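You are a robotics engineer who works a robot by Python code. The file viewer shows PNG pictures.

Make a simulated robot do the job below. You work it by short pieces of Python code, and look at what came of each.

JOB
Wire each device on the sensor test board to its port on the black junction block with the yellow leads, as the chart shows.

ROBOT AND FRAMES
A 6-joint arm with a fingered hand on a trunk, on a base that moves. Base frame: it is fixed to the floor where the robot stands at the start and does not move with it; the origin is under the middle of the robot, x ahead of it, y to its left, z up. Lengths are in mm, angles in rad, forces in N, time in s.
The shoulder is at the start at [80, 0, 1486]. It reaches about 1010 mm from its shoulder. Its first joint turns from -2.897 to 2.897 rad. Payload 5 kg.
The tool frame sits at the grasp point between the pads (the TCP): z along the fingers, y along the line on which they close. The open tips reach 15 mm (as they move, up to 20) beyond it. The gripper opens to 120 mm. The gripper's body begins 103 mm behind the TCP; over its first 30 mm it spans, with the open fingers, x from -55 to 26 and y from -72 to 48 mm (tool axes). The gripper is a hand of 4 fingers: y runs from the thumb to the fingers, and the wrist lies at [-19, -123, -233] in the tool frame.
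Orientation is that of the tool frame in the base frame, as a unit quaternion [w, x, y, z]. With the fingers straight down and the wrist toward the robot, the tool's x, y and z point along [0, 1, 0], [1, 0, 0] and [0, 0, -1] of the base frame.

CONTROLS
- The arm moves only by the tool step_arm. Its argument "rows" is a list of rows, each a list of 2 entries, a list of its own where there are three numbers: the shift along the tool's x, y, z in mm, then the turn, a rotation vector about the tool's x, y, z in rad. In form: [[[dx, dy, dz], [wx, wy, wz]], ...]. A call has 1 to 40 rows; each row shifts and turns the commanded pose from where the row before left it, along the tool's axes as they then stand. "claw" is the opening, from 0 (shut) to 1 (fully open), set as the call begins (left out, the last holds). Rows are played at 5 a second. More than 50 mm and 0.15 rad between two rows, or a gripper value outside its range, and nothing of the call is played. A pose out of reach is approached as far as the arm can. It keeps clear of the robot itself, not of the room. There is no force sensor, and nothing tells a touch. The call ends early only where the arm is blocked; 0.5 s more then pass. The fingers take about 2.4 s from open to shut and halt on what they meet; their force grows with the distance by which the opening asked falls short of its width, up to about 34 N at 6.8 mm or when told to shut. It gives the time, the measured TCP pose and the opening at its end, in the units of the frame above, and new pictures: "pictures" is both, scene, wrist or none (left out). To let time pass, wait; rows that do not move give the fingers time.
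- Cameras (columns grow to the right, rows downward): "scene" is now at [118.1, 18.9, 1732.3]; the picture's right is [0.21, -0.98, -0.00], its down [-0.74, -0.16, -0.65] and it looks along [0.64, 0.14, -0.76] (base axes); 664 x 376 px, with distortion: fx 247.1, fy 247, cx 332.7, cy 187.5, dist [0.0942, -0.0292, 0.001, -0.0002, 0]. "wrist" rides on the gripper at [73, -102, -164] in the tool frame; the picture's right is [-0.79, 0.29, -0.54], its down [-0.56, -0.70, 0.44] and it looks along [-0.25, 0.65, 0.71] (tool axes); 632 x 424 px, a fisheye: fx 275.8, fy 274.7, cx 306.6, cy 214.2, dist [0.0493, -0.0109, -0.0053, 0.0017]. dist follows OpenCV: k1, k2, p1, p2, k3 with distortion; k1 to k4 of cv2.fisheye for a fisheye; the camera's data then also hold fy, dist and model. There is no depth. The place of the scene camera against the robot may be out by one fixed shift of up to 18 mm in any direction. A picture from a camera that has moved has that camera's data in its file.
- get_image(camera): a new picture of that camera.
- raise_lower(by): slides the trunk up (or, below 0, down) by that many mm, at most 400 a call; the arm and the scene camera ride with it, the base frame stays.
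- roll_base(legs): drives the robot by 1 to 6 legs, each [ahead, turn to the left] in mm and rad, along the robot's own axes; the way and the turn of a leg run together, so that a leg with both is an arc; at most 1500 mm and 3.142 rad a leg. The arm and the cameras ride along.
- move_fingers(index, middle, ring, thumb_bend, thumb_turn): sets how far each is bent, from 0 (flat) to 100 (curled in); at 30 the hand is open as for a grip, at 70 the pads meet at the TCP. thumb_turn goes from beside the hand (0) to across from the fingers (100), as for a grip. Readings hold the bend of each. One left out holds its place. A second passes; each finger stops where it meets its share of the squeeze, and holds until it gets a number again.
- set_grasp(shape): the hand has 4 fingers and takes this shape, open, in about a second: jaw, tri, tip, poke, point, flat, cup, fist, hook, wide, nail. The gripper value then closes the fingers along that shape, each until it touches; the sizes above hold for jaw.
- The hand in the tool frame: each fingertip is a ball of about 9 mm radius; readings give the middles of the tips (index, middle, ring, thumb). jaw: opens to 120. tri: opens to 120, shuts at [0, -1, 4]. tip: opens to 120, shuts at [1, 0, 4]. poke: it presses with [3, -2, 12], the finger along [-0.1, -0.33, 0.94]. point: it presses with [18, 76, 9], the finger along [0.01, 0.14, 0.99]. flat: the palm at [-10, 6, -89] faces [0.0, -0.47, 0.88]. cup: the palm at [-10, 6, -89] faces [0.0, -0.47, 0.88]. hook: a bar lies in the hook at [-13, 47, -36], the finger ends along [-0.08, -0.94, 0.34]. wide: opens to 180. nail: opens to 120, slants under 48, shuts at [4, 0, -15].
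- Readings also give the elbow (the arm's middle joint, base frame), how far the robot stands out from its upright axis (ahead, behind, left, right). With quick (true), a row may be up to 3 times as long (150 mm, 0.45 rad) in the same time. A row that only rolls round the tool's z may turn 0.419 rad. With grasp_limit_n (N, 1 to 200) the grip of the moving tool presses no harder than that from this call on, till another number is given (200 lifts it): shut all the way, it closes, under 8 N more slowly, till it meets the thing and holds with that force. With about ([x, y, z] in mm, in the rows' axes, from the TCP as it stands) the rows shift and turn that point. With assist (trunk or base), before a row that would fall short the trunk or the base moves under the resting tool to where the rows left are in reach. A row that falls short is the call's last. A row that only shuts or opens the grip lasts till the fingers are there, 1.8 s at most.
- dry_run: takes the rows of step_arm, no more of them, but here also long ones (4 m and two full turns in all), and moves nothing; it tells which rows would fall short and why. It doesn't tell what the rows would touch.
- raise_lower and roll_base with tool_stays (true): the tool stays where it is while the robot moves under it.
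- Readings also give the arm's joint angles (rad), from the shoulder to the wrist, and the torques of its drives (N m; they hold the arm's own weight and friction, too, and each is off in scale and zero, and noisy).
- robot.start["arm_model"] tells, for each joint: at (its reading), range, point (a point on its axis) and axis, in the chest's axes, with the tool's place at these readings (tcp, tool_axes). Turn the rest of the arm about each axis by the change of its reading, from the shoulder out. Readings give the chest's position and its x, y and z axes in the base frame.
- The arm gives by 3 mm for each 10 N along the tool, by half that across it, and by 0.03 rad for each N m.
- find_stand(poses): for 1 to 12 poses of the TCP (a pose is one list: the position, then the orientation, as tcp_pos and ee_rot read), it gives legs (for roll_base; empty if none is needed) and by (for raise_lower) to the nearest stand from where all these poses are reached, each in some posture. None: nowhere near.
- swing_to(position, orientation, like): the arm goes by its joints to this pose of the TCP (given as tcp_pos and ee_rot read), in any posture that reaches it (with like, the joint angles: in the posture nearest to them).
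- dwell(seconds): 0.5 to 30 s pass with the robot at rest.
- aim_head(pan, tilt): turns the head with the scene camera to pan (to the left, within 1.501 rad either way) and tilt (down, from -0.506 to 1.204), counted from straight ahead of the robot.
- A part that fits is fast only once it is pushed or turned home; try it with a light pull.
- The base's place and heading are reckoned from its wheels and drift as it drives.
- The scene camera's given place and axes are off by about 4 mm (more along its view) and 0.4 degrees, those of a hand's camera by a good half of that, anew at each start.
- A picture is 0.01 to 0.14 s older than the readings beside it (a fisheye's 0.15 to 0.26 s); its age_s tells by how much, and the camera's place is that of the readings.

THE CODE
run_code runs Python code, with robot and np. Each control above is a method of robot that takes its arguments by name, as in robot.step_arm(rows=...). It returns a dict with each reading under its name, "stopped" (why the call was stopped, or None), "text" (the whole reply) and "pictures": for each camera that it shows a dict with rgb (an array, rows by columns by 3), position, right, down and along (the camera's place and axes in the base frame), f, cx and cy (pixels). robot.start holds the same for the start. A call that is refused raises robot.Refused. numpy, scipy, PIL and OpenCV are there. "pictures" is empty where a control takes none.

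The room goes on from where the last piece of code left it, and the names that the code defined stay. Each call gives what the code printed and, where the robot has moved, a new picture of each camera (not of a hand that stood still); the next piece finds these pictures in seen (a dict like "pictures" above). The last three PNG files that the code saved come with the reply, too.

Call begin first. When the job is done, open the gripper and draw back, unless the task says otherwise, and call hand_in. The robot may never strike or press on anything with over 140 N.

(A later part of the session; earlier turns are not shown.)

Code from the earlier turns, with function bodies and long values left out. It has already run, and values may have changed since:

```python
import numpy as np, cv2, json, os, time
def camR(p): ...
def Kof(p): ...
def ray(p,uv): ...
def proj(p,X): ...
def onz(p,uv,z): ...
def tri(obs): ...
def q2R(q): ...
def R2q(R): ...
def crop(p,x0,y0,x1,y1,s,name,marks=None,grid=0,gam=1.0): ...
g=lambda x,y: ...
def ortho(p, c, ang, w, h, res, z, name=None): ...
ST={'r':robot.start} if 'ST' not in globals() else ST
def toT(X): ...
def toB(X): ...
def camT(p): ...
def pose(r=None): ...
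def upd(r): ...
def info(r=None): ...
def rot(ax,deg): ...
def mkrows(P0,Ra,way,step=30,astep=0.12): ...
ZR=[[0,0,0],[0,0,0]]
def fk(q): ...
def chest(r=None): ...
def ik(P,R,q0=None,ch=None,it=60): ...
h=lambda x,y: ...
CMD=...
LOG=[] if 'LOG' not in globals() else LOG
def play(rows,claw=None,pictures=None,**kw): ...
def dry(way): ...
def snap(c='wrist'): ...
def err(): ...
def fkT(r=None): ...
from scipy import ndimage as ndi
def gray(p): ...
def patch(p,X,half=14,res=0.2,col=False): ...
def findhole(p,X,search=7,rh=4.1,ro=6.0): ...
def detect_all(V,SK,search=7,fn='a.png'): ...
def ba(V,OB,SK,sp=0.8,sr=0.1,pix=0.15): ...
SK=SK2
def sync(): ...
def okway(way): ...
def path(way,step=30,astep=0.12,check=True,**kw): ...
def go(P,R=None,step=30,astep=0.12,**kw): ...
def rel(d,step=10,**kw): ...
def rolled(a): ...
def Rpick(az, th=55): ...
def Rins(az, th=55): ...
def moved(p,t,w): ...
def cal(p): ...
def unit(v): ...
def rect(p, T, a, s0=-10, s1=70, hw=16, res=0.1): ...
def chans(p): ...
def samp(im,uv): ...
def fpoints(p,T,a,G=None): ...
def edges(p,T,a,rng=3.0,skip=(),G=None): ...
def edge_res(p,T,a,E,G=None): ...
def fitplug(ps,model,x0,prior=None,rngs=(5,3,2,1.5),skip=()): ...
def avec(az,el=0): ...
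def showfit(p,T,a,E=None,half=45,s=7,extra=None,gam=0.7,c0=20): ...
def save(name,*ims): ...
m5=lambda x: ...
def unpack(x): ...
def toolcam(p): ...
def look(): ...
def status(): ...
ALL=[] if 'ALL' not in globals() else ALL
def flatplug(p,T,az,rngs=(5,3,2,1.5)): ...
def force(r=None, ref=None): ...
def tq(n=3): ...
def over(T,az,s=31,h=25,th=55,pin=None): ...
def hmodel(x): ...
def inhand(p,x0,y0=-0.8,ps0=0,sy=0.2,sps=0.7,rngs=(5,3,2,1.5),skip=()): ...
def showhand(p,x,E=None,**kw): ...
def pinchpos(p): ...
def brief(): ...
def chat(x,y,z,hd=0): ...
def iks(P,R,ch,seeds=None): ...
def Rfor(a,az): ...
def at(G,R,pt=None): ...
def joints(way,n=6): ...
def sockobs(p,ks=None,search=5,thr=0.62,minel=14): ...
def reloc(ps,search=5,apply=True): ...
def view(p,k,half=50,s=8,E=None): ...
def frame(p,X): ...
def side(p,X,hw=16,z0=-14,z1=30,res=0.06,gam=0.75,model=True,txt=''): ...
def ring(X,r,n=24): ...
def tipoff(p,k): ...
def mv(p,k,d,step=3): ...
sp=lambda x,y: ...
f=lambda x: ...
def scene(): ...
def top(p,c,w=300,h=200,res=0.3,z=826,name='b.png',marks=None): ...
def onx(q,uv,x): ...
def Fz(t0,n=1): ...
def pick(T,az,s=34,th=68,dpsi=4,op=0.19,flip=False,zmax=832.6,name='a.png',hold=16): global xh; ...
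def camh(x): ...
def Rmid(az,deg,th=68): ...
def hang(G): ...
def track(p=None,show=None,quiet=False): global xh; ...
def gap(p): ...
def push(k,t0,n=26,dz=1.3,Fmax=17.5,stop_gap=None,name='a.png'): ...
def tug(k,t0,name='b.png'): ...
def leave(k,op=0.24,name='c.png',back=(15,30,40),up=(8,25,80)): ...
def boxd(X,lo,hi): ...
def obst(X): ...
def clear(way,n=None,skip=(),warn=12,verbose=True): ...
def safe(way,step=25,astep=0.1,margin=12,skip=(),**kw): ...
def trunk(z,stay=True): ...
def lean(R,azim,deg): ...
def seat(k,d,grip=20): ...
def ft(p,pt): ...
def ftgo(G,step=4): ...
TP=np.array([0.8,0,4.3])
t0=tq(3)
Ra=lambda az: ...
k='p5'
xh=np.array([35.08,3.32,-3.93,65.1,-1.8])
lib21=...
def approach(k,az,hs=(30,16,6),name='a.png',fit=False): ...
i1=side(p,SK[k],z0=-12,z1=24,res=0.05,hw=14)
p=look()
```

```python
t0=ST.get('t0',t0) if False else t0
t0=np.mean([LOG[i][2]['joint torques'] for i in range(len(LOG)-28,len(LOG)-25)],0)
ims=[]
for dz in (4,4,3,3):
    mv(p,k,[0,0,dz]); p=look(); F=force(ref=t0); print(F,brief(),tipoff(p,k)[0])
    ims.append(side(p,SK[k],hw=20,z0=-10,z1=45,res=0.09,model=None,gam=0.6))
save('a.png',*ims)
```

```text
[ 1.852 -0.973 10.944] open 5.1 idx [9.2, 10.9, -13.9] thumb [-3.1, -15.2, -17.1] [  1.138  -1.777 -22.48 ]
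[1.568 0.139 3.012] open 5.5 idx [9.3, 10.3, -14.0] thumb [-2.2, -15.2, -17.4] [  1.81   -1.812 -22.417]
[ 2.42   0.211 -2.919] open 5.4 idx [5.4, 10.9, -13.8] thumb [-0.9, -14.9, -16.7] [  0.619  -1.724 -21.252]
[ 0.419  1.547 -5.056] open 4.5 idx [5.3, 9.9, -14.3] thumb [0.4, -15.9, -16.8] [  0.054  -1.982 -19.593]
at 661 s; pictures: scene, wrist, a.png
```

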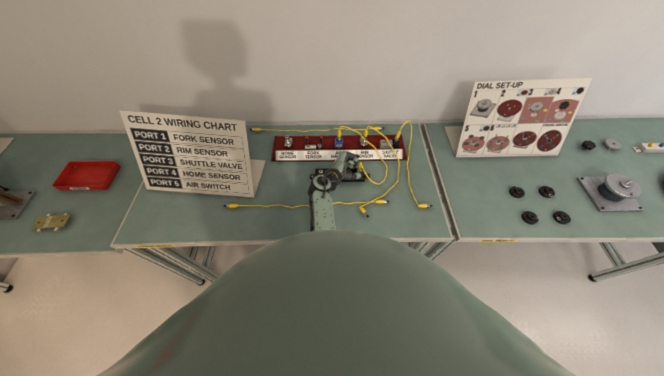

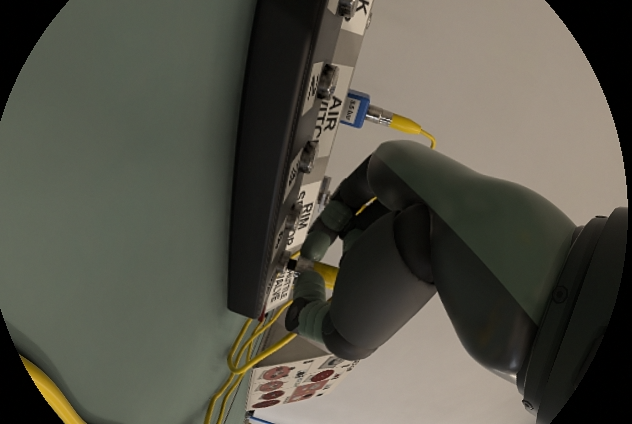

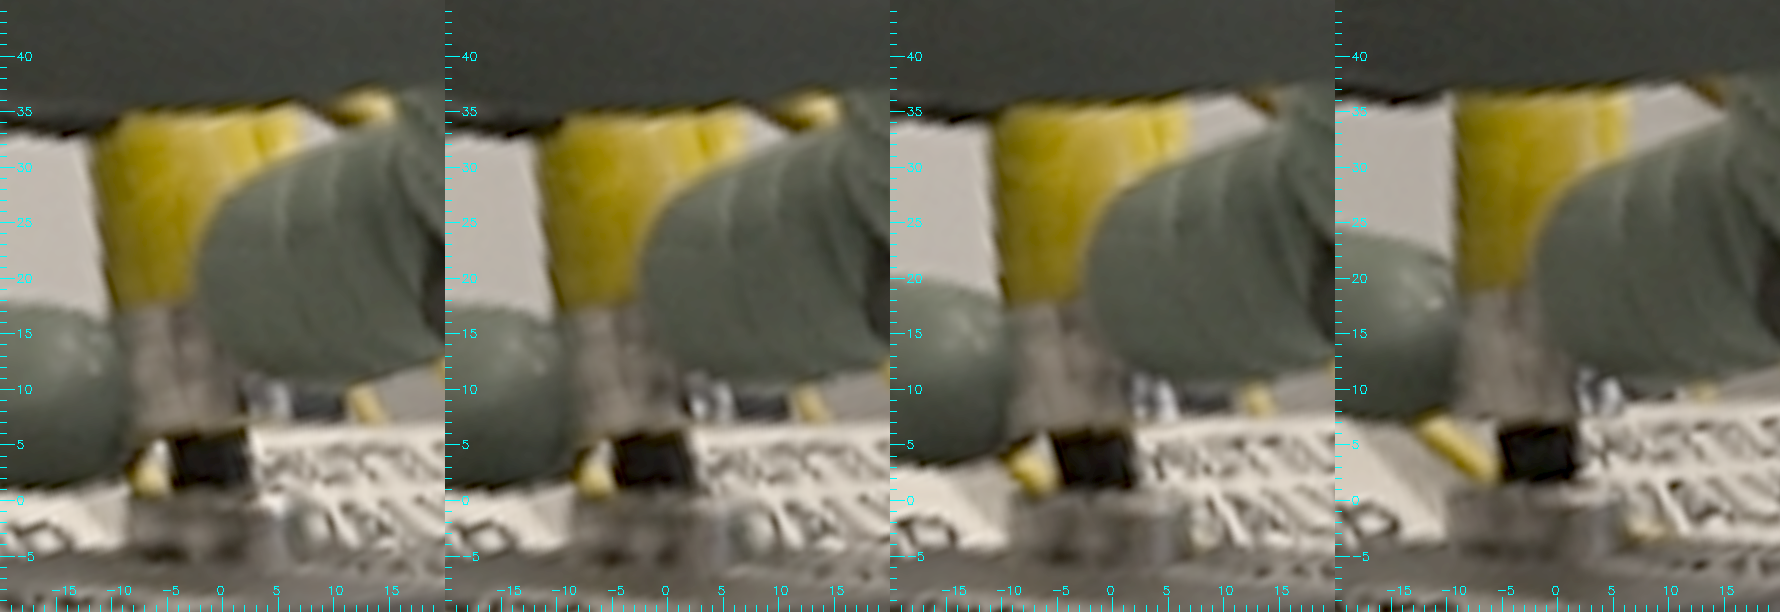

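```python
mv(p,k,[0,0,-2.5]); play([ZR]*4,claw=0.17); p=look(); i1=side(p,SK[k],hw=20,z0=-10,z1=55,res=0.09,model=None,gam=0.6); print(brief())
mv(p,k,[0,0.8,15],4); p=look(); i2=side(p,SK[k],hw=20,z0=-10,z1=55,res=0.09,model=None,gam=0.6); print(brief())
def standing(p,k,depth=5,x0=None):
    # the plug in socket k: the tip on the socket's axis; fits sideways place, height and the two tilts
    er,el=frame(p,SK[k])
    m=lambda x:(SK[k]+x[0]*el+x[4]*er-[0,0,x[1]],unit(-np.array([0,0,1.])+np.radians(x[2])*er+np.radians(x[3])*el))
    x0=x0 or [0,depth,0,0,0]
    x,Es,q=fitplug([p],m,x0,prior=lambda x:np.array([x[0]/5,(x[1]-depth)/5,x[2]/4,x[3]/8,x[4]/0.2]),skip=('pe',)); return x,m(x),Es[0],q
x,(Tw,aw),E,q=standing(p,k); print(x,q); print('grip point in tool',p['R'].T@(Tw-35*aw-p['P']))
save('a.png',i1,i2); save('b.png',showfit(p,Tw,aw,E,half=45,s=8,c0=25))
```

```text
open 21.6 idx [4.2, 20.3, -13.4] thumb [1.9, -19.8, -16.2]
open 21.3 idx [4.2, 20.3, -13.4] thumb [1.9, -19.8, -16.2]
[-0.763  2.728  0.505  1.629  0.03 ] (49, 0.16)
grip point in tool [  0.636  -4.    -16.434]
at 665 s; pictures: scene, wrist, a.png, b.png
```

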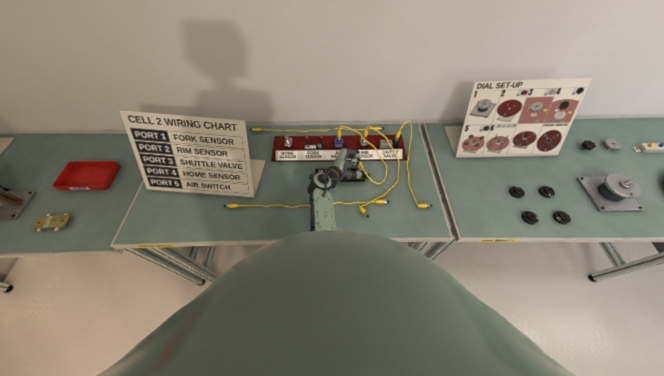

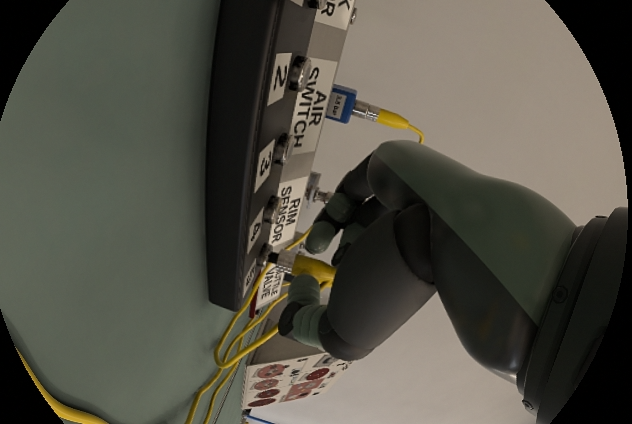

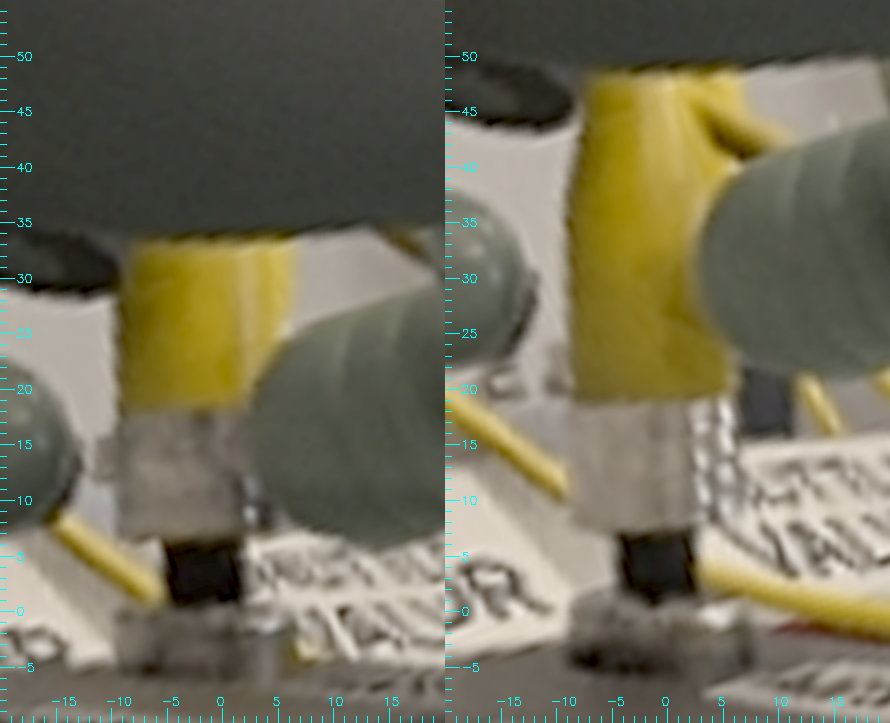

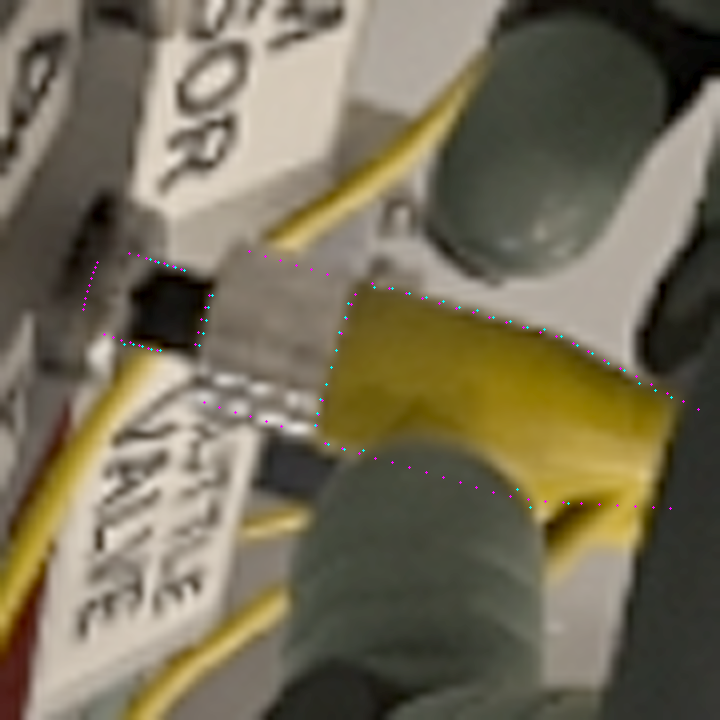

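```python
lib22 = r'''
def push2(k,t0,n=22,dz=1.3,Fmax=17.5,depth=3,name='a.png',gain=0.6):
    fr=[]; done=False; closed=0; x=[0,depth,0,0,0]; lat=0; rng=0; ro=[]; z0=None
    for i in range(n):
        mv(ALL[-1],k,[rng,lat,-dz]); F=force(ref=t0); p=look(); er,el=frame(p,SK[k])
        x,(Tw,aw),E,q=standing(p,k,depth=x[1],x0=[x[0],x[1]+0.5,0,x[3],0]); x=list(x)
        g=gapw(p,Tw,aw); pin=p['P']+p['R']@np.array([4,-3.5,-16.])
        s=(pin-Tw)@(-aw); ro.append((pin-SK[k])@er)
        print(i,'F',np.array([F@er,F@el,F[2]]).round(1),'depth %.1f gap %.1f tilt %.1f  grip at %.1f range %.1f'%(x[1],g,x[3],s,ro[-1]),q,ST['r']['opening'])
        fr.append(side(p,SK[k],hw=12,z0=-8,z1=32,res=0.09,model=None,txt='%d F%.0f'%(i,F[2]),gam=0.6))
        lat=float(np.clip(gain*np.radians(x[3])*s,-1,1)) if q[0]>25 and abs(x[3])>1.5 else 0
        if g<1.4 and x[1]>8: closed+=1
        if closed>=2 and F[2]>9: done=True; break
        if F[2]>Fmax or ST['r']['opening']<3 or s<27: break
    idx=np.unique(np.linspace(0,len(fr)-1,7).round().astype(int)); save(name,*[fr[i] for i in idx]); return done
def gapw(p,T,a):
    # black pin showing under the collar
    s=np.arange(12.5,-1,-0.1); v=unit(p['position']-T); e=unit(v-(v@a)*a); n=np.cross(a,e)
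    L=np.mean([samp(chans(p)['L'],proj(p,T-s[:,None]*a+3.5*e+w*n)) for w in (-1,0,1)],0)
    lab,m=ndi.label(L<30)
    for i in range(1,m+1):
        if s[lab==i].max()>8.3: return float(np.sum(lab==i)*0.1)
    return 0.
def tug(k,t0,name='b.png'):
    F=force(ref=t0); x=[0,10.5,0,0,0]
    for i in range(12):
        mv(ALL[-1],k,[0,0,float(np.clip((F[2]+2)/2.6,1.2,4))]); F=force(ref=t0); p=look()
        x,(Tw,aw),E,q=standing(p,k,depth=10.5); g=gapw(p,Tw,aw); print('tug F %.1f gap %.1f depth %.1f'%(F[2],g,x[1]))
        if F[2]<-2.5 or g>3: break
    im=side(p,SK[k],hw=14,z0=-12,z1=34,res=0.08,model=None,txt='F%.1f'%F[2],gam=0.6); mv(p,k,[0,0,F[2]/2.2 if F[2]<0 else 0])
    save(name,im); return F[2]<-2.5 and g<2
'''
open('lib22.py','w').write(lib22); exec(lib22)
g_=p['R'].T@(Tw-35*aw-p['P']); rel(p['R']@(g_-np.array([4,-3,-16.5])),step=3); t0=tq(3)
play([ZR]*5,claw=0.0,grasp_limit_n=7); play([ZR]*4,claw=0.0,grasp_limit_n=20); p=look(); print(brief(),force(ref=t0),standing(p,k)[0])
ok=push2(k,t0); print(ok)
```

```text
open 7.8 idx [6.0, 12.5, -15.2] thumb [2.8, -14.5, -17.2] [ 3.749 -0.572  1.262] [-0.46   5.313 -1.131  0.963  0.034]
0 F [ 3.1 -3.6  1.8] depth 5.4 gap 6.5 tilt 1.1  grip at 36.7 range -0.6 (47, 0.18) 6.9
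1 F [ 4.2 -3.1  3.2] depth 5.5 gap 6.5 tilt 0.4  grip at 36.6 range -0.9 (49, 0.18) 6.8
2 F [ 2.7 -2.8  5.9] depth 5.4 gap 6.0 tilt 1.2  grip at 36.4 range -0.1 (47, 0.17) 6.8
3 F [ 2.7 -2.4  6.6] depth 4.6 gap 6.1 tilt 1.8  grip at 35.8 range -0.4 (49, 0.24) 6.8
4 F [ 1.6 -2.   9. ] depth 5.0 gap 6.0 tilt 2.4  grip at 34.7 range -0.5 (45, 0.2) 7.0
5 F [ 2.6 -3.2 10. ] depth 5.3 gap 5.9 tilt 3.2  grip at 34.7 range -0.1 (47, 0.3) 7.0
6 F [ 3.6 -4.3 10.5] depth 5.6 gap 5.2 tilt 2.5  grip at 34.0 range -0.8 (50, 0.2) 7.5
7 F [ 3.3 -4.9 10.9] depth 5.9 gap 5.1 tilt 1.6  grip at 33.8 range -0.1 (46, 0.17) 7.6
8 F [ 3.8 -6.1 12.9] depth 5.7 gap 5.0 tilt 1.5  grip at 32.8 range 0.4 (43, 0.2) 7.9
9 F [ 4.5 -6.2 13.3] depth 7.0 gap 4.6 tilt -0.3  grip at 32.6 range 0.2 (47, 0.3) 8.0
10 F [ 1.5 -4.8 15.1] depth 6.1 gap 5.1 tilt 0.8  grip at 31.5 range 1.1 (45, 0.21) 8.0
11 F [ 3.9 -4.3 14.6] depth 6.2 gap 5.0 tilt -0.1  grip at 31.1 range 0.9 (38, 0.2) 8.0
12 F [ 4.1 -4.6 12. ] depth 6.8 gap 4.5 tilt 0.1  grip at 29.1 range 0.1 (40, 0.2) 8.0
13 F [ 2.1 -4.4 15. ] depth 6.1 gap 4.7 tilt -0.8  grip at 28.3 range 0.3 (35, 0.16) 8.1
14 F [ 2.8 -4.6 15.1] depth 5.6 gap 4.6 tilt -1.7  grip at 28.0 range -0.7 (32, 0.2) 8.1
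15 F [ 1.5 -3.7 15.5] depth 7.6 gap 4.7 tilt -1.1  grip at 26.7 range -0.6 (34, 0.2) 8.4
False
at 677 s; pictures: scene, wrist, a.png
```

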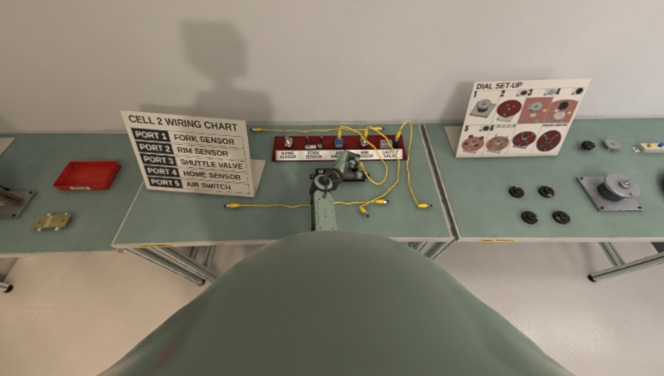

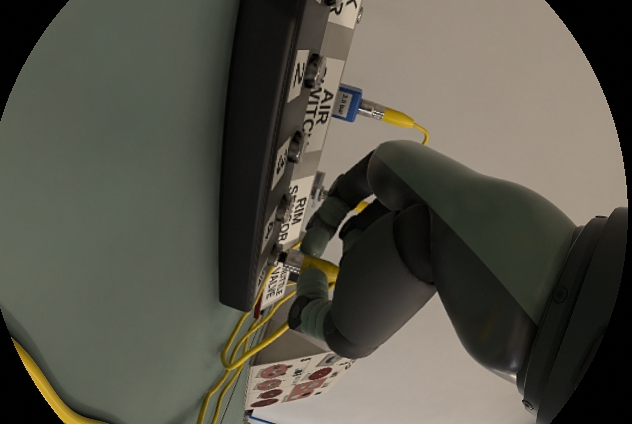

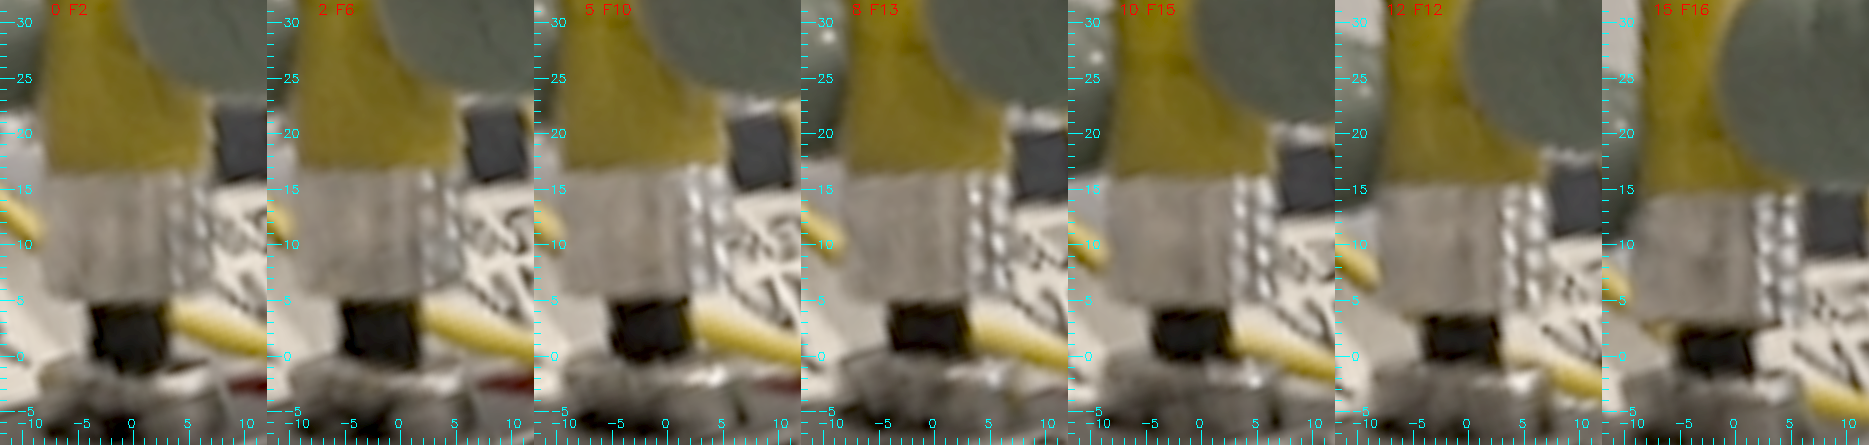

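```python
def unload(k,t0):
    for i in range(8):
        F=force(ref=t0)
        if F[2]<1.5: break
        mv(ALL[-1],k,[0,0,float(np.clip(F[2]/2.4,1,4))])
    return F
def regrip(k,t0,s=40,grip=30,depth=6):
    print('unloaded',unload(k,t0)); play([ZR]*4,claw=0.17); p=look(); x,(Tw,aw),E,q=standing(p,k,depth=depth)
    for it in range(2):
        g_=p['R'].T@(Tw-s*aw-p['P']); rel(p['R']@(g_-np.array([4,-2.2,-16.7])),step=4); p=look(); x,(Tw,aw),E,q=standing(p,k,depth=depth); print(x,q,p['R'].T@(Tw-s*aw-p['P']))
    mv(p,k,[0,0,1.2]); mv(p,k,[0,0,-1.2]); t0=tq(3)
    play([ZR]*5,claw=0.0,grasp_limit_n=7); play([ZR]*5,claw=0.0,grasp_limit_n=grip); p=look(); print(brief(),force(ref=t0),standing(p,k,depth=depth)[0]); return t0
t0=regrip(k,t0); ok=push2(k,t0,Fmax=25,depth=6,gain=0.4); print(ok)
```

```text
unloaded [4.612 2.234 0.517]
[-0.341  3.422  3.559 -3.22   0.006] (55, 0.2) [  2.459  -1.889 -17.908]
[-1.746  4.581  3.266 -3.273  0.023] (57, 0.12) [  3.941  -2.009 -17.843]
open 8.1 idx [5.0, 13.8, -15.4] thumb [2.9, -11.7, -17.2] [0.178 0.513 0.814] [-0.938  4.732  6.216 -3.392  0.037]
0 F [-0.6 -1.   2.6] depth 5.1 gap 5.1 tilt -3.1  grip at 41.1 range -1.8 (50, 0.2) 8.3
1 F [-0.1  1.1  5.7] depth 4.6 gap 4.5 tilt -2.8  grip at 40.7 range -1.9 (48, 0.13) 8.2
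2 F [-0.9  1.7  8.3] depth 4.9 gap 4.9 tilt -1.8  grip at 40.7 range -1.7 (51, 0.18) 8.2
3 F [-0.6  1.9  9.8] depth 6.2 gap 4.6 tilt -1.2  grip at 40.5 range -1.6 (49, 0.19) 7.9
4 F [-0.6  2.2 11.6] depth 6.0 gap 4.8 tilt 0.0  grip at 39.7 range -1.3 (50, 0.2) 7.9
5 F [-0.1  2.1 11.7] depth 5.9 gap 4.3 tilt 1.6  grip at 39.7 range -1.3 (50, 0.26) 7.9
6 F [-2.7  3.  15. ] depth 5.9 gap 4.7 tilt 2.5  grip at 39.8 range -2.0 (49, 0.27) 7.8
7 F [-1.7  1.8 15.3] depth 6.3 gap 4.0 tilt 3.7  grip at 39.4 range -1.9 (49, 0.29) 7.9
8 F [-2.9  1.4 14.2] depth 7.6 gap 3.8 tilt 3.5  grip at 39.2 range -1.5 (47, 0.22) 7.9
9 F [ 1.5 -1.9 11.7] depth 7.9 gap 0.0 tilt -2.4  grip at 37.9 range -1.5 (46, 0.22) 8.0
10 F [ 0.2  0.6 14.1] depth 7.1 gap 0.4 tilt -2.6  grip at 36.7 range -1.6 (47, 0.19) 8.0
11 F [-0.9  1.6 16.8] depth 6.7 gap 0.0 tilt -2.6  grip at 36.5 range -1.7 (45, 0.19) 8.0
12 F [-3.   3.8 18.4] depth 6.9 gap 0.0 tilt -3.2  grip at 35.6 range -1.3 (43, 0.22) 8.4
13 F [-2.3  4.4 20.9] depth 7.6 gap 0.0 tilt -1.9  grip at 35.3 range -1.0 (42, 0.31) 8.3
14 F [-3.7  5.1 23.1] depth 10.6 gap 0.0 tilt 3.4  grip at 38.0 range -2.4 (41, 0.21) 8.3
15 F [-3.2  4.4 23.3] depth 10.1 gap 0.0 tilt 2.7  grip at 37.2 range -2.5 (46, 0.21) 8.4
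True
at 694 s; pictures: scene, wrist, a.png
```

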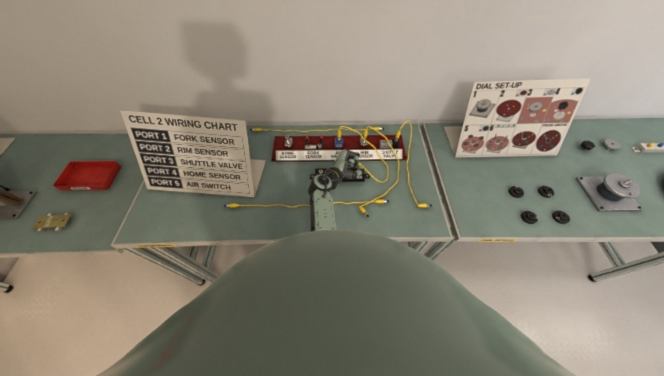

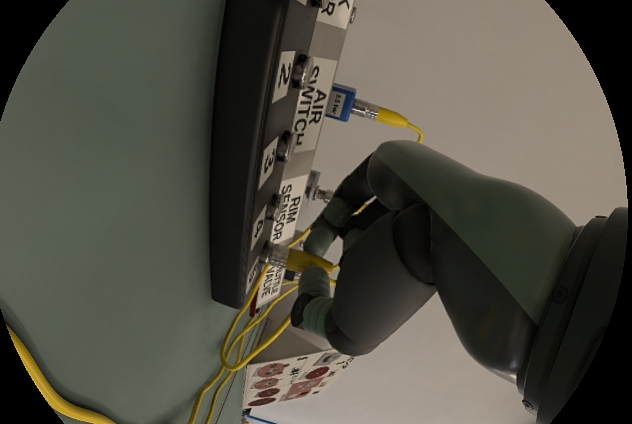

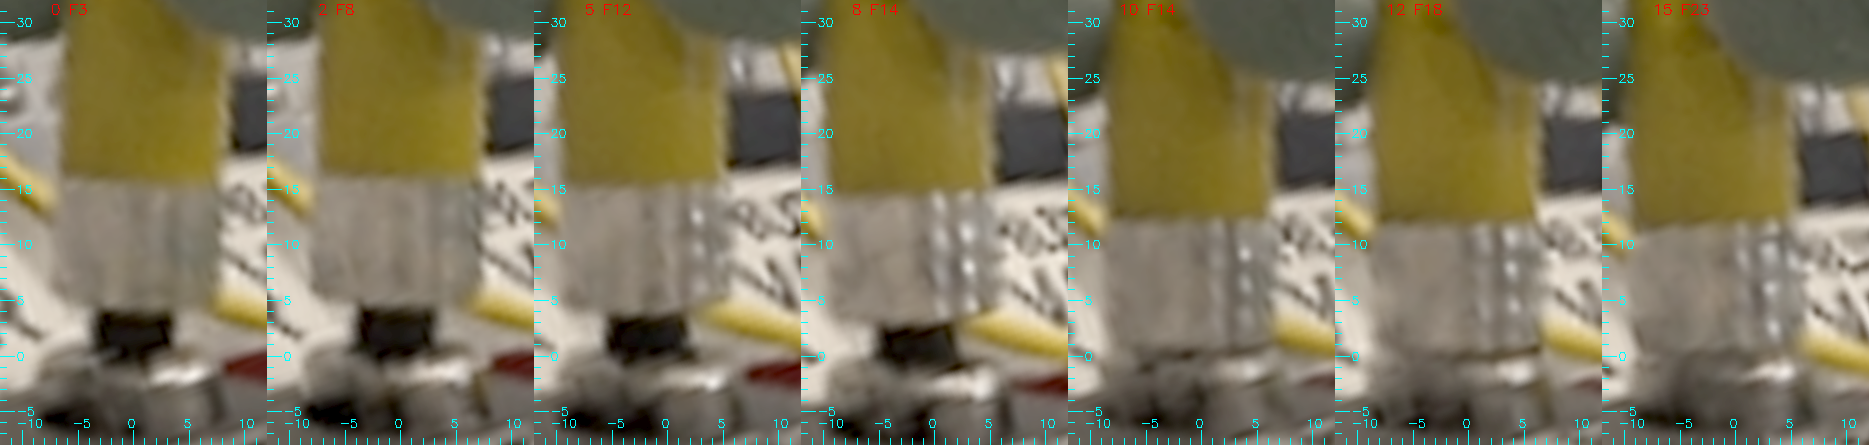

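```python
lib22=lib22.replace("if g<1.4 and x[1]>8: closed+=1","if g<1.4 and (gprev<5.5 or closed): closed+=1; x[1]=10.3\n        gprev=g").replace("z0=None","gprev=11").replace("closed>=2 and F[2]>9","closed>=2 and F[2]>11")
open('lib22.py','w').write(lib22); exec(lib22)
ok=tug(k,t0); print(ok)
if ok: leave(k,op=0.22)
```

```text
tug F 18.2 gap 0.0 depth 10.5
tug F 10.5 gap 0.0 depth 9.5
tug F 3.7 gap 0.0 depth 10.0
tug F 2.2 gap 0.0 depth 9.8
tug F -0.7 gap 0.0 depth 9.7
tug F -6.6 gap 0.1 depth 9.4
True
at 705 s; pictures: scene, wrist, b.png, c.png
```

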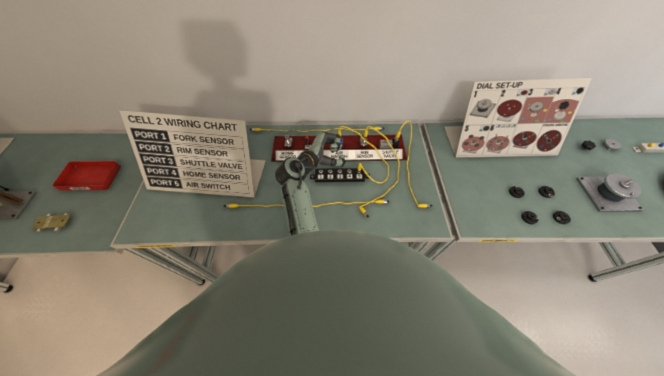

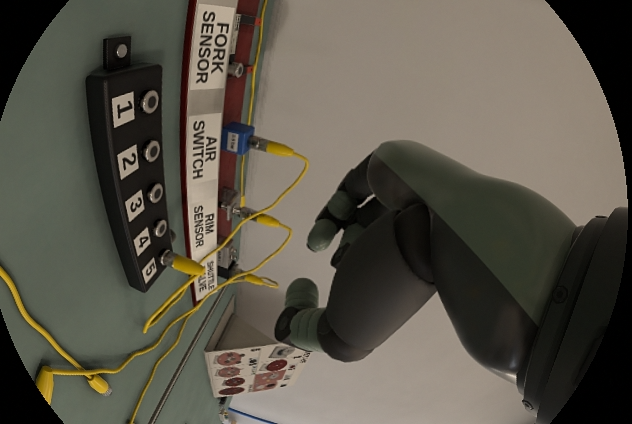

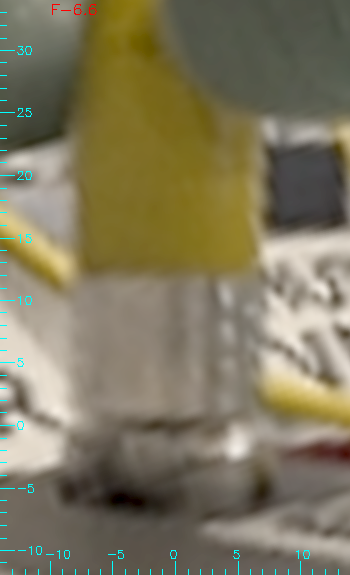

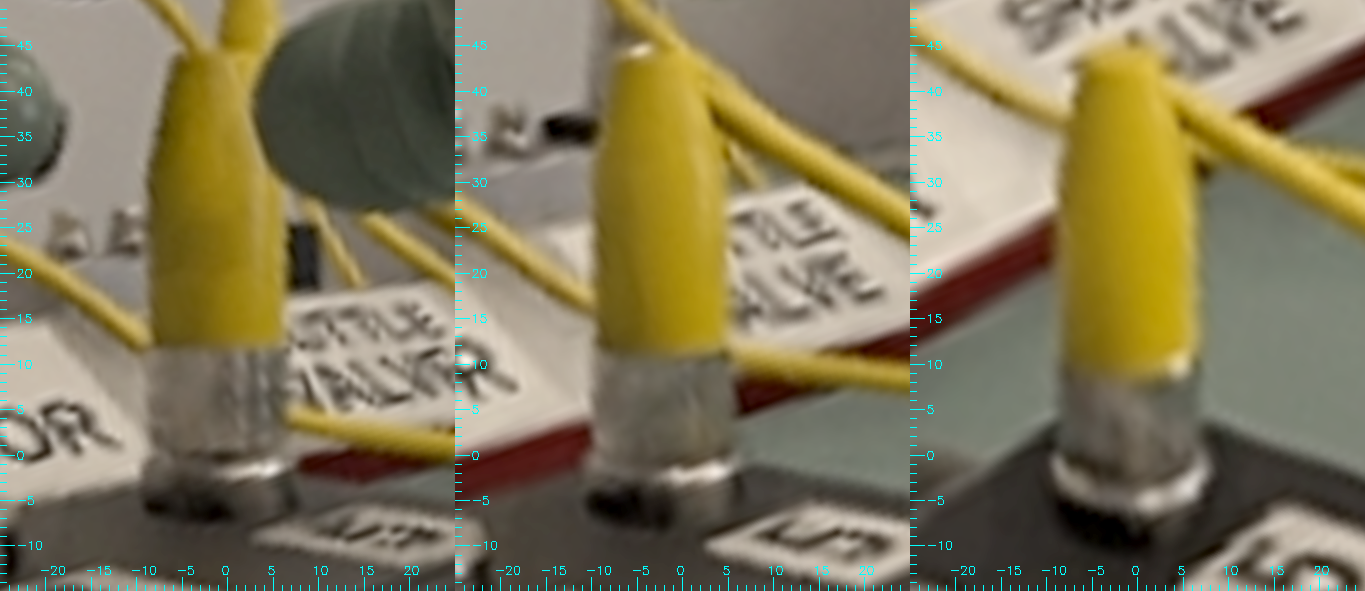

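```python
trunk(1486); upd(robot.set_grasp(shape='tip')); play([ZR],claw=0.2,grasp_limit_n=5)
w=[at((620,60,1000),Rmid(100,45)),at((540,250,960),Rmid(92,5)),at((545,360,900),Rpick(90,80),TP)]
safe(w); p=look(); T,a,az,E,q=flatplug(p,(562,423),90,rngs=(7,5,3,2,1.5)); print(T,az,q); _=top(p,(570,390),w=260,h=160,res=0.25,z=824)
```

```text
trunk 1485.7
  q [-0.24  0.16  0.    1.88 -0.37 -1.38 -0.12] e 0.0 elbow z 1089
  q [-0.44  0.02  0.    1.91 -0.02 -1.22  0.5 ] e 0.0 elbow z 1079
  q [-0.72  0.19  0.    1.6  -0.32 -1.2   0.8 ] e 0.0 elbow z 1093
  clearance {'chart': (59.6, 'ipip', 2)}
[559.117 419.903 829.6  ] 91.42472577552506 (89, 0.1)
at 714 s; pictures: scene, wrist, b.png
```

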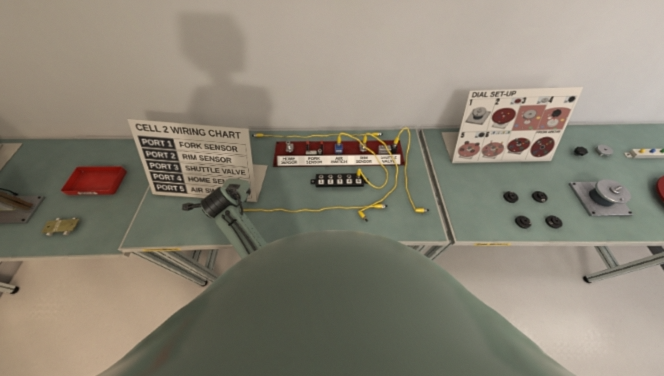

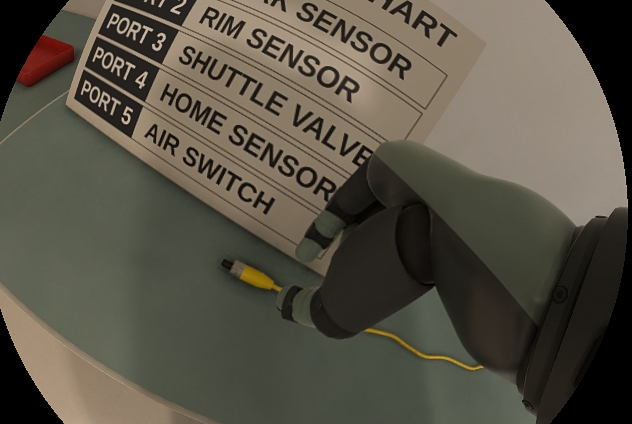

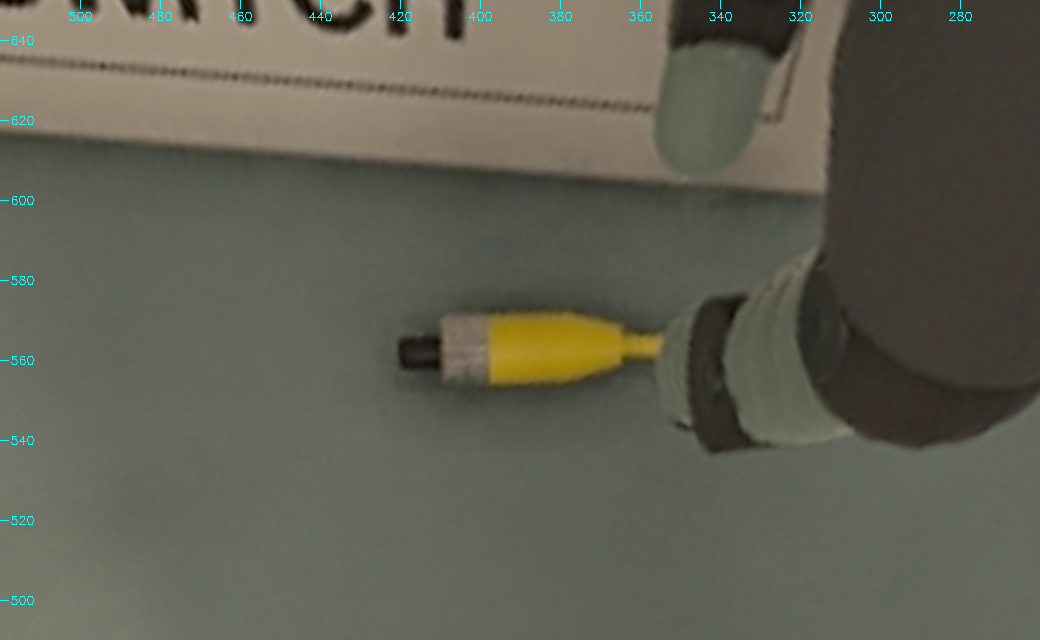

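```python
lib23 = r'''
def ft(p,pt): return p['P']+p['R']@pt
TP=np.array([0.8,0,4.3])
def tipgrab(T,az,th=82,s=32,flip=False,name='a.png'):
    play([ZR],claw=0.19,grasp_limit_n=5)
    Rt=Rpick(az+(180 if flip else 0),th); G=T-s*avec(az)
    w=[at((G[0],G[1],875),Rt,TP),at((G[0],G[1],850),Rt,TP)]; safe(w,step=12,margin=3)
    p=look(); T,a,az,E,q=flatplug(p,T,az); d=T-s*avec(az)-ft(p,TP); print(T,az,q,d,brief()); i1=showfit(p,T,a,E,half=50,s=5)
    if q[0]<30 or np.hypot(d[0],d[1])>8: save(name,i1); raise RuntimeError('check the plug fit')
    rel([d[0],d[1],0]); rel([0,0,840-ft(p,TP)[2]],step=4); t0=tq(3)
    for i in range(9):
        rel([0,0,-1.4]); F=Fz(t0,2); p=look()
        if F[2]>1.7 or np.linalg.norm(F)>4.5: break
    print('touch',ft(p,TP),F)
    if ft(p,TP)[2]>835.5: save(name,i1,showfit(p,T,a,half=50,s=5)); raise RuntimeError('touched too high')
    play([ZR]*2,claw=0.14,grasp_limit_n=4); play([ZR]*4,claw=0.06); rel([0,0,3],step=1.5); print(brief()); save(name,i1,showfit(look(),T,a,half=50,s=5))
    return (CMD[0]+CMD[1]@TP)[2]
def tipdrop(up=45):
    print(brief()); rel([0,0,-2.5]); play([ZR]*4,claw=0.25); rel([0,0,up],step=8); robot.dwell(seconds=2); return look()
'''
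open('lib23.py','w').write(lib23); exec(lib23)
z_=tipgrab(T,az)
path([at((485,380,z_),Rpick(105,82),TP)],step=6,astep=0.03); p=tipdrop(); _=top(p,(520,390),w=260,h=200,res=0.25,z=829)
```

```text
q [-0.74  0.27  0.    1.42 -0.35 -1.13  0.83] e 0.0 elbow z 1104
  q [-0.74  0.27  0.    1.35 -0.37 -1.06  0.86] e 0.001 elbow z 1104
  clearance {'chart': (19.9, 'ipip', 1), 'table': (48.3, 'thumbIP', 1)}
[559.235 421.205 829.6  ] 91.45610994204789 (64, 0.11) [ -2.425  -0.239 -22.52 ] open 22.8 idx [1.0, 19.6, 5.5] thumb [0.0, -21.0, 3.4]
touch [559.914 388.443 832.269] [-0.653 -0.09   2.616]
open 11.2 idx [1.6, 13.8, 5.7] thumb [0.1, -16.3, 3.9]
open 8.7 idx [1.6, 13.8, 5.7] thumb [0.3, -15.1, 3.2]
at 740 s; pictures: scene, wrist, a.png, b.png
```

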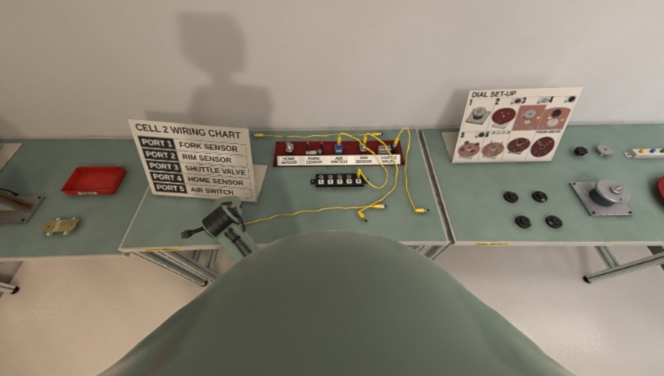

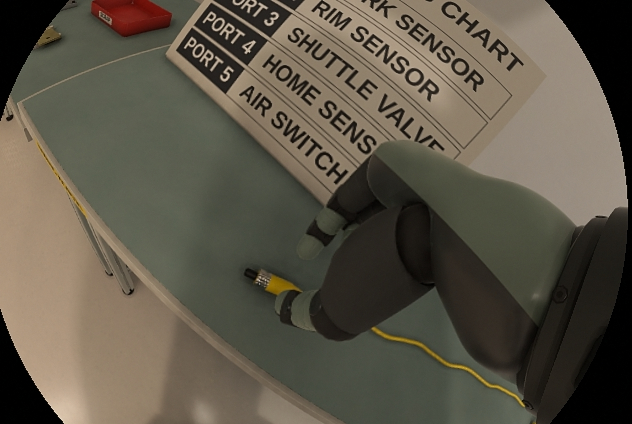

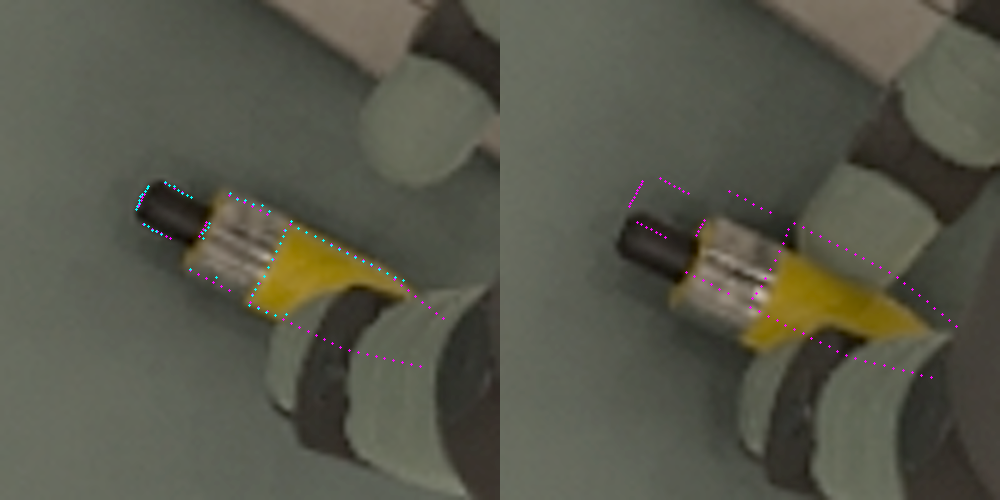

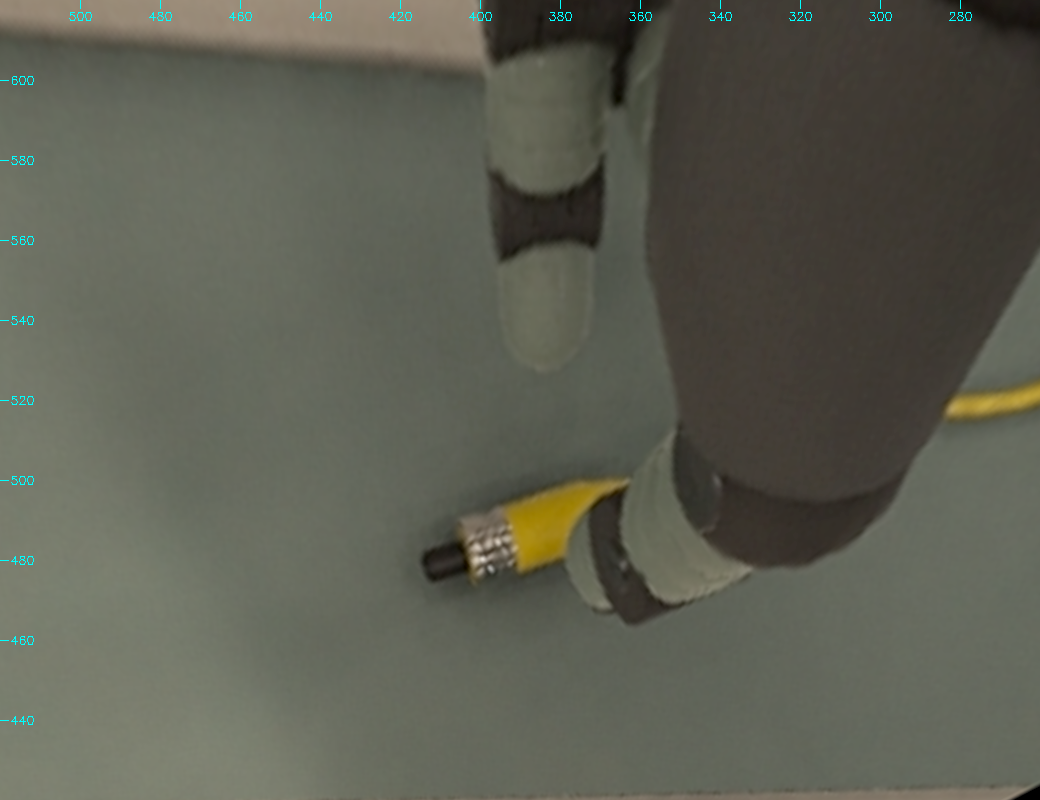

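```python
import inspect
p=look()
T,a,az,E,q=flatplug(p,(478,413),105,rngs=(7,5,3,2,1.5))
print(T,a,az,E,q)
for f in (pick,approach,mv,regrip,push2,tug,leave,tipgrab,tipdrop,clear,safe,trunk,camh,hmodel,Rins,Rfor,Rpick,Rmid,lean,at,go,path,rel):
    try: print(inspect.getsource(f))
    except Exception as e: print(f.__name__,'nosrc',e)
```

```text
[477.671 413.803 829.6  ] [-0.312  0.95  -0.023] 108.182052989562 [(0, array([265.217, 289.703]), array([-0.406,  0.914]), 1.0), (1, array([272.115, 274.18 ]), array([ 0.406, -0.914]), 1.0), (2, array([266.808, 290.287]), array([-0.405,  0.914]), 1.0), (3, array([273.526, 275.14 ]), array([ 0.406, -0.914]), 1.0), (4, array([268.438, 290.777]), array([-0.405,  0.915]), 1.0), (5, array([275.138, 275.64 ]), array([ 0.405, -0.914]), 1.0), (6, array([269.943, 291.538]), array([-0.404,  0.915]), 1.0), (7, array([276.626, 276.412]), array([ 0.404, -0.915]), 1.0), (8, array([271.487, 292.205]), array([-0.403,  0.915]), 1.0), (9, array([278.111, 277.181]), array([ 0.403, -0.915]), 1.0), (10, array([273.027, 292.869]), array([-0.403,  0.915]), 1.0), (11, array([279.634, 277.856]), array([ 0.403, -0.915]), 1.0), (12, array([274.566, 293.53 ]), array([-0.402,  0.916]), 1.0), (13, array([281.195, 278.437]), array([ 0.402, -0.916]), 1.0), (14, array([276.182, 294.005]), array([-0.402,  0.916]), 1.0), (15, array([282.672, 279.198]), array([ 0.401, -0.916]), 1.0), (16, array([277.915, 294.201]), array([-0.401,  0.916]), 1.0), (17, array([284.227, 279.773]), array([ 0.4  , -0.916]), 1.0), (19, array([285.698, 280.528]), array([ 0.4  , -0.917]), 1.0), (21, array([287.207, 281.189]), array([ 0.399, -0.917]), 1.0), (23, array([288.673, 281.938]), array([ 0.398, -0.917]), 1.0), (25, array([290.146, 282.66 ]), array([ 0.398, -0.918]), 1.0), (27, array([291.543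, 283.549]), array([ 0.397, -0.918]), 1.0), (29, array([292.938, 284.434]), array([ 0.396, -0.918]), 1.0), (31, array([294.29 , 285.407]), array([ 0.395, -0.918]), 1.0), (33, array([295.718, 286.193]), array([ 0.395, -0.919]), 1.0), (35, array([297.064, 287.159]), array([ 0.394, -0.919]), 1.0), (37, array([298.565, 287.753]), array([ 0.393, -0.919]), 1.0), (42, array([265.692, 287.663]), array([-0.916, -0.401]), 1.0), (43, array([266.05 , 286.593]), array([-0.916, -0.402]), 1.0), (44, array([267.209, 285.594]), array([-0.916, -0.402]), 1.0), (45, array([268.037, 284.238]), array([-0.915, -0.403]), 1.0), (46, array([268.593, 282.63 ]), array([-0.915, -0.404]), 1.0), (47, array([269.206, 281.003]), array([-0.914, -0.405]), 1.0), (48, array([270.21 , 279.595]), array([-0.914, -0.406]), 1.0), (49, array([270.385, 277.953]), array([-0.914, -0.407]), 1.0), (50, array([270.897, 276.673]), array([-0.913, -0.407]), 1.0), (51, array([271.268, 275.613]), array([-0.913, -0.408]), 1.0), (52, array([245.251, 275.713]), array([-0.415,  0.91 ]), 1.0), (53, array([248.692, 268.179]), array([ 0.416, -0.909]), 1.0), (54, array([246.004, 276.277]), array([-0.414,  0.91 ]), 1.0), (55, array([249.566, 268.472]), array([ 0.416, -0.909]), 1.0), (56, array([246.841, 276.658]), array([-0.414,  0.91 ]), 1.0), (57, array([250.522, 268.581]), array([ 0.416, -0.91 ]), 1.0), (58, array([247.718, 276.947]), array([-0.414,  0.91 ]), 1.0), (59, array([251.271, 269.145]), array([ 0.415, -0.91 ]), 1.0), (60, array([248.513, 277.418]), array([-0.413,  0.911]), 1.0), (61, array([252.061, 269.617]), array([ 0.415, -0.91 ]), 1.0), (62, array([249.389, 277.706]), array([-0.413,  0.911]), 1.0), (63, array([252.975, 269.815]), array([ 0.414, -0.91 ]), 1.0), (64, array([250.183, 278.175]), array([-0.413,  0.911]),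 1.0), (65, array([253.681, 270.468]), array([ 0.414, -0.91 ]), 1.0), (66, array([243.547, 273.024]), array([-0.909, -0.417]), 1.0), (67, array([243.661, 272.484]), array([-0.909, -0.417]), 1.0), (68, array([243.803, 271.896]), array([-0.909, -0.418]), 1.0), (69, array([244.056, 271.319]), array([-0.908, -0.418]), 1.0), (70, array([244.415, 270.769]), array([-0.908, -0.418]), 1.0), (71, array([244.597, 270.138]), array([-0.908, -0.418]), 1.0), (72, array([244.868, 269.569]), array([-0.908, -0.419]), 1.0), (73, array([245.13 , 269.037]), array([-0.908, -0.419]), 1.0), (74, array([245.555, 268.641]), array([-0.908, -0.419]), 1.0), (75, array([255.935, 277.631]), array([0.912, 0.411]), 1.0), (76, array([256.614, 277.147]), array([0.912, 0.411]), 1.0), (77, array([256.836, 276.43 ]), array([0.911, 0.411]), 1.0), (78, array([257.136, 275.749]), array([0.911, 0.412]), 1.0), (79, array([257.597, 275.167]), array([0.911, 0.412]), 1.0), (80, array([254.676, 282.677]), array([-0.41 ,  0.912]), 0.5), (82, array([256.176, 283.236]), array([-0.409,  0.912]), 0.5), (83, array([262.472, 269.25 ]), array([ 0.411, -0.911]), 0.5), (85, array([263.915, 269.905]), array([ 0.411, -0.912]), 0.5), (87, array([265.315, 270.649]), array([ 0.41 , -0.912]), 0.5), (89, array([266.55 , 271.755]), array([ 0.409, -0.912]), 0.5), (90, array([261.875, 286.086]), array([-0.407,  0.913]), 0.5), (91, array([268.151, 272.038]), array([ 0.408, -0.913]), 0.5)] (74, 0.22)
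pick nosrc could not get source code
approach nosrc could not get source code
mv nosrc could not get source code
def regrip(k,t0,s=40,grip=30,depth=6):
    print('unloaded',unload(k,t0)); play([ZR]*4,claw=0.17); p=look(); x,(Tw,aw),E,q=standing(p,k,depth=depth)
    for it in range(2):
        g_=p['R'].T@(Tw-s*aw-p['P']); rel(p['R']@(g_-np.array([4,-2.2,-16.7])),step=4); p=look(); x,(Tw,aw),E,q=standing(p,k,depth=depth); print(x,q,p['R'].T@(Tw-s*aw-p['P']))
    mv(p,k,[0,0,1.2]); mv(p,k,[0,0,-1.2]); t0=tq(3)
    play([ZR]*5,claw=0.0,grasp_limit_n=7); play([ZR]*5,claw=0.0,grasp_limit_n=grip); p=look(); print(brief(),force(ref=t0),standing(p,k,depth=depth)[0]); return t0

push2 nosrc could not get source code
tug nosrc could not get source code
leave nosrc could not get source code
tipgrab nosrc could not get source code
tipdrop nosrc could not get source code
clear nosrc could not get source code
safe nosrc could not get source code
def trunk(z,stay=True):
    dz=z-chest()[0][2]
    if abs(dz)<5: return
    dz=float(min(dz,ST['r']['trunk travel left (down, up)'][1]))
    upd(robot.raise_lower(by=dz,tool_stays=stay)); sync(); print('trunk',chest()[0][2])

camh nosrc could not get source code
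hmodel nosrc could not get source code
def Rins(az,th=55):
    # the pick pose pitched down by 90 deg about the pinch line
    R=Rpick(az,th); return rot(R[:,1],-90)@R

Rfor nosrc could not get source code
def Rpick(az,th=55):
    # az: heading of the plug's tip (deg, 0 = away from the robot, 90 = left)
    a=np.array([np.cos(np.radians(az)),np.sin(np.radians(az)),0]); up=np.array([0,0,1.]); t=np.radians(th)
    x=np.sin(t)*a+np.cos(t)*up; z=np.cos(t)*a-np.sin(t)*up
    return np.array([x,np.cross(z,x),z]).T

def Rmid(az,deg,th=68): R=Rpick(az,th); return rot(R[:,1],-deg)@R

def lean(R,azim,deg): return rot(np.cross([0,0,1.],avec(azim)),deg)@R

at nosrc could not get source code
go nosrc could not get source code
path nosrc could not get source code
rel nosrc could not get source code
at 740 s; pictures: none, as the robot has not moved
```

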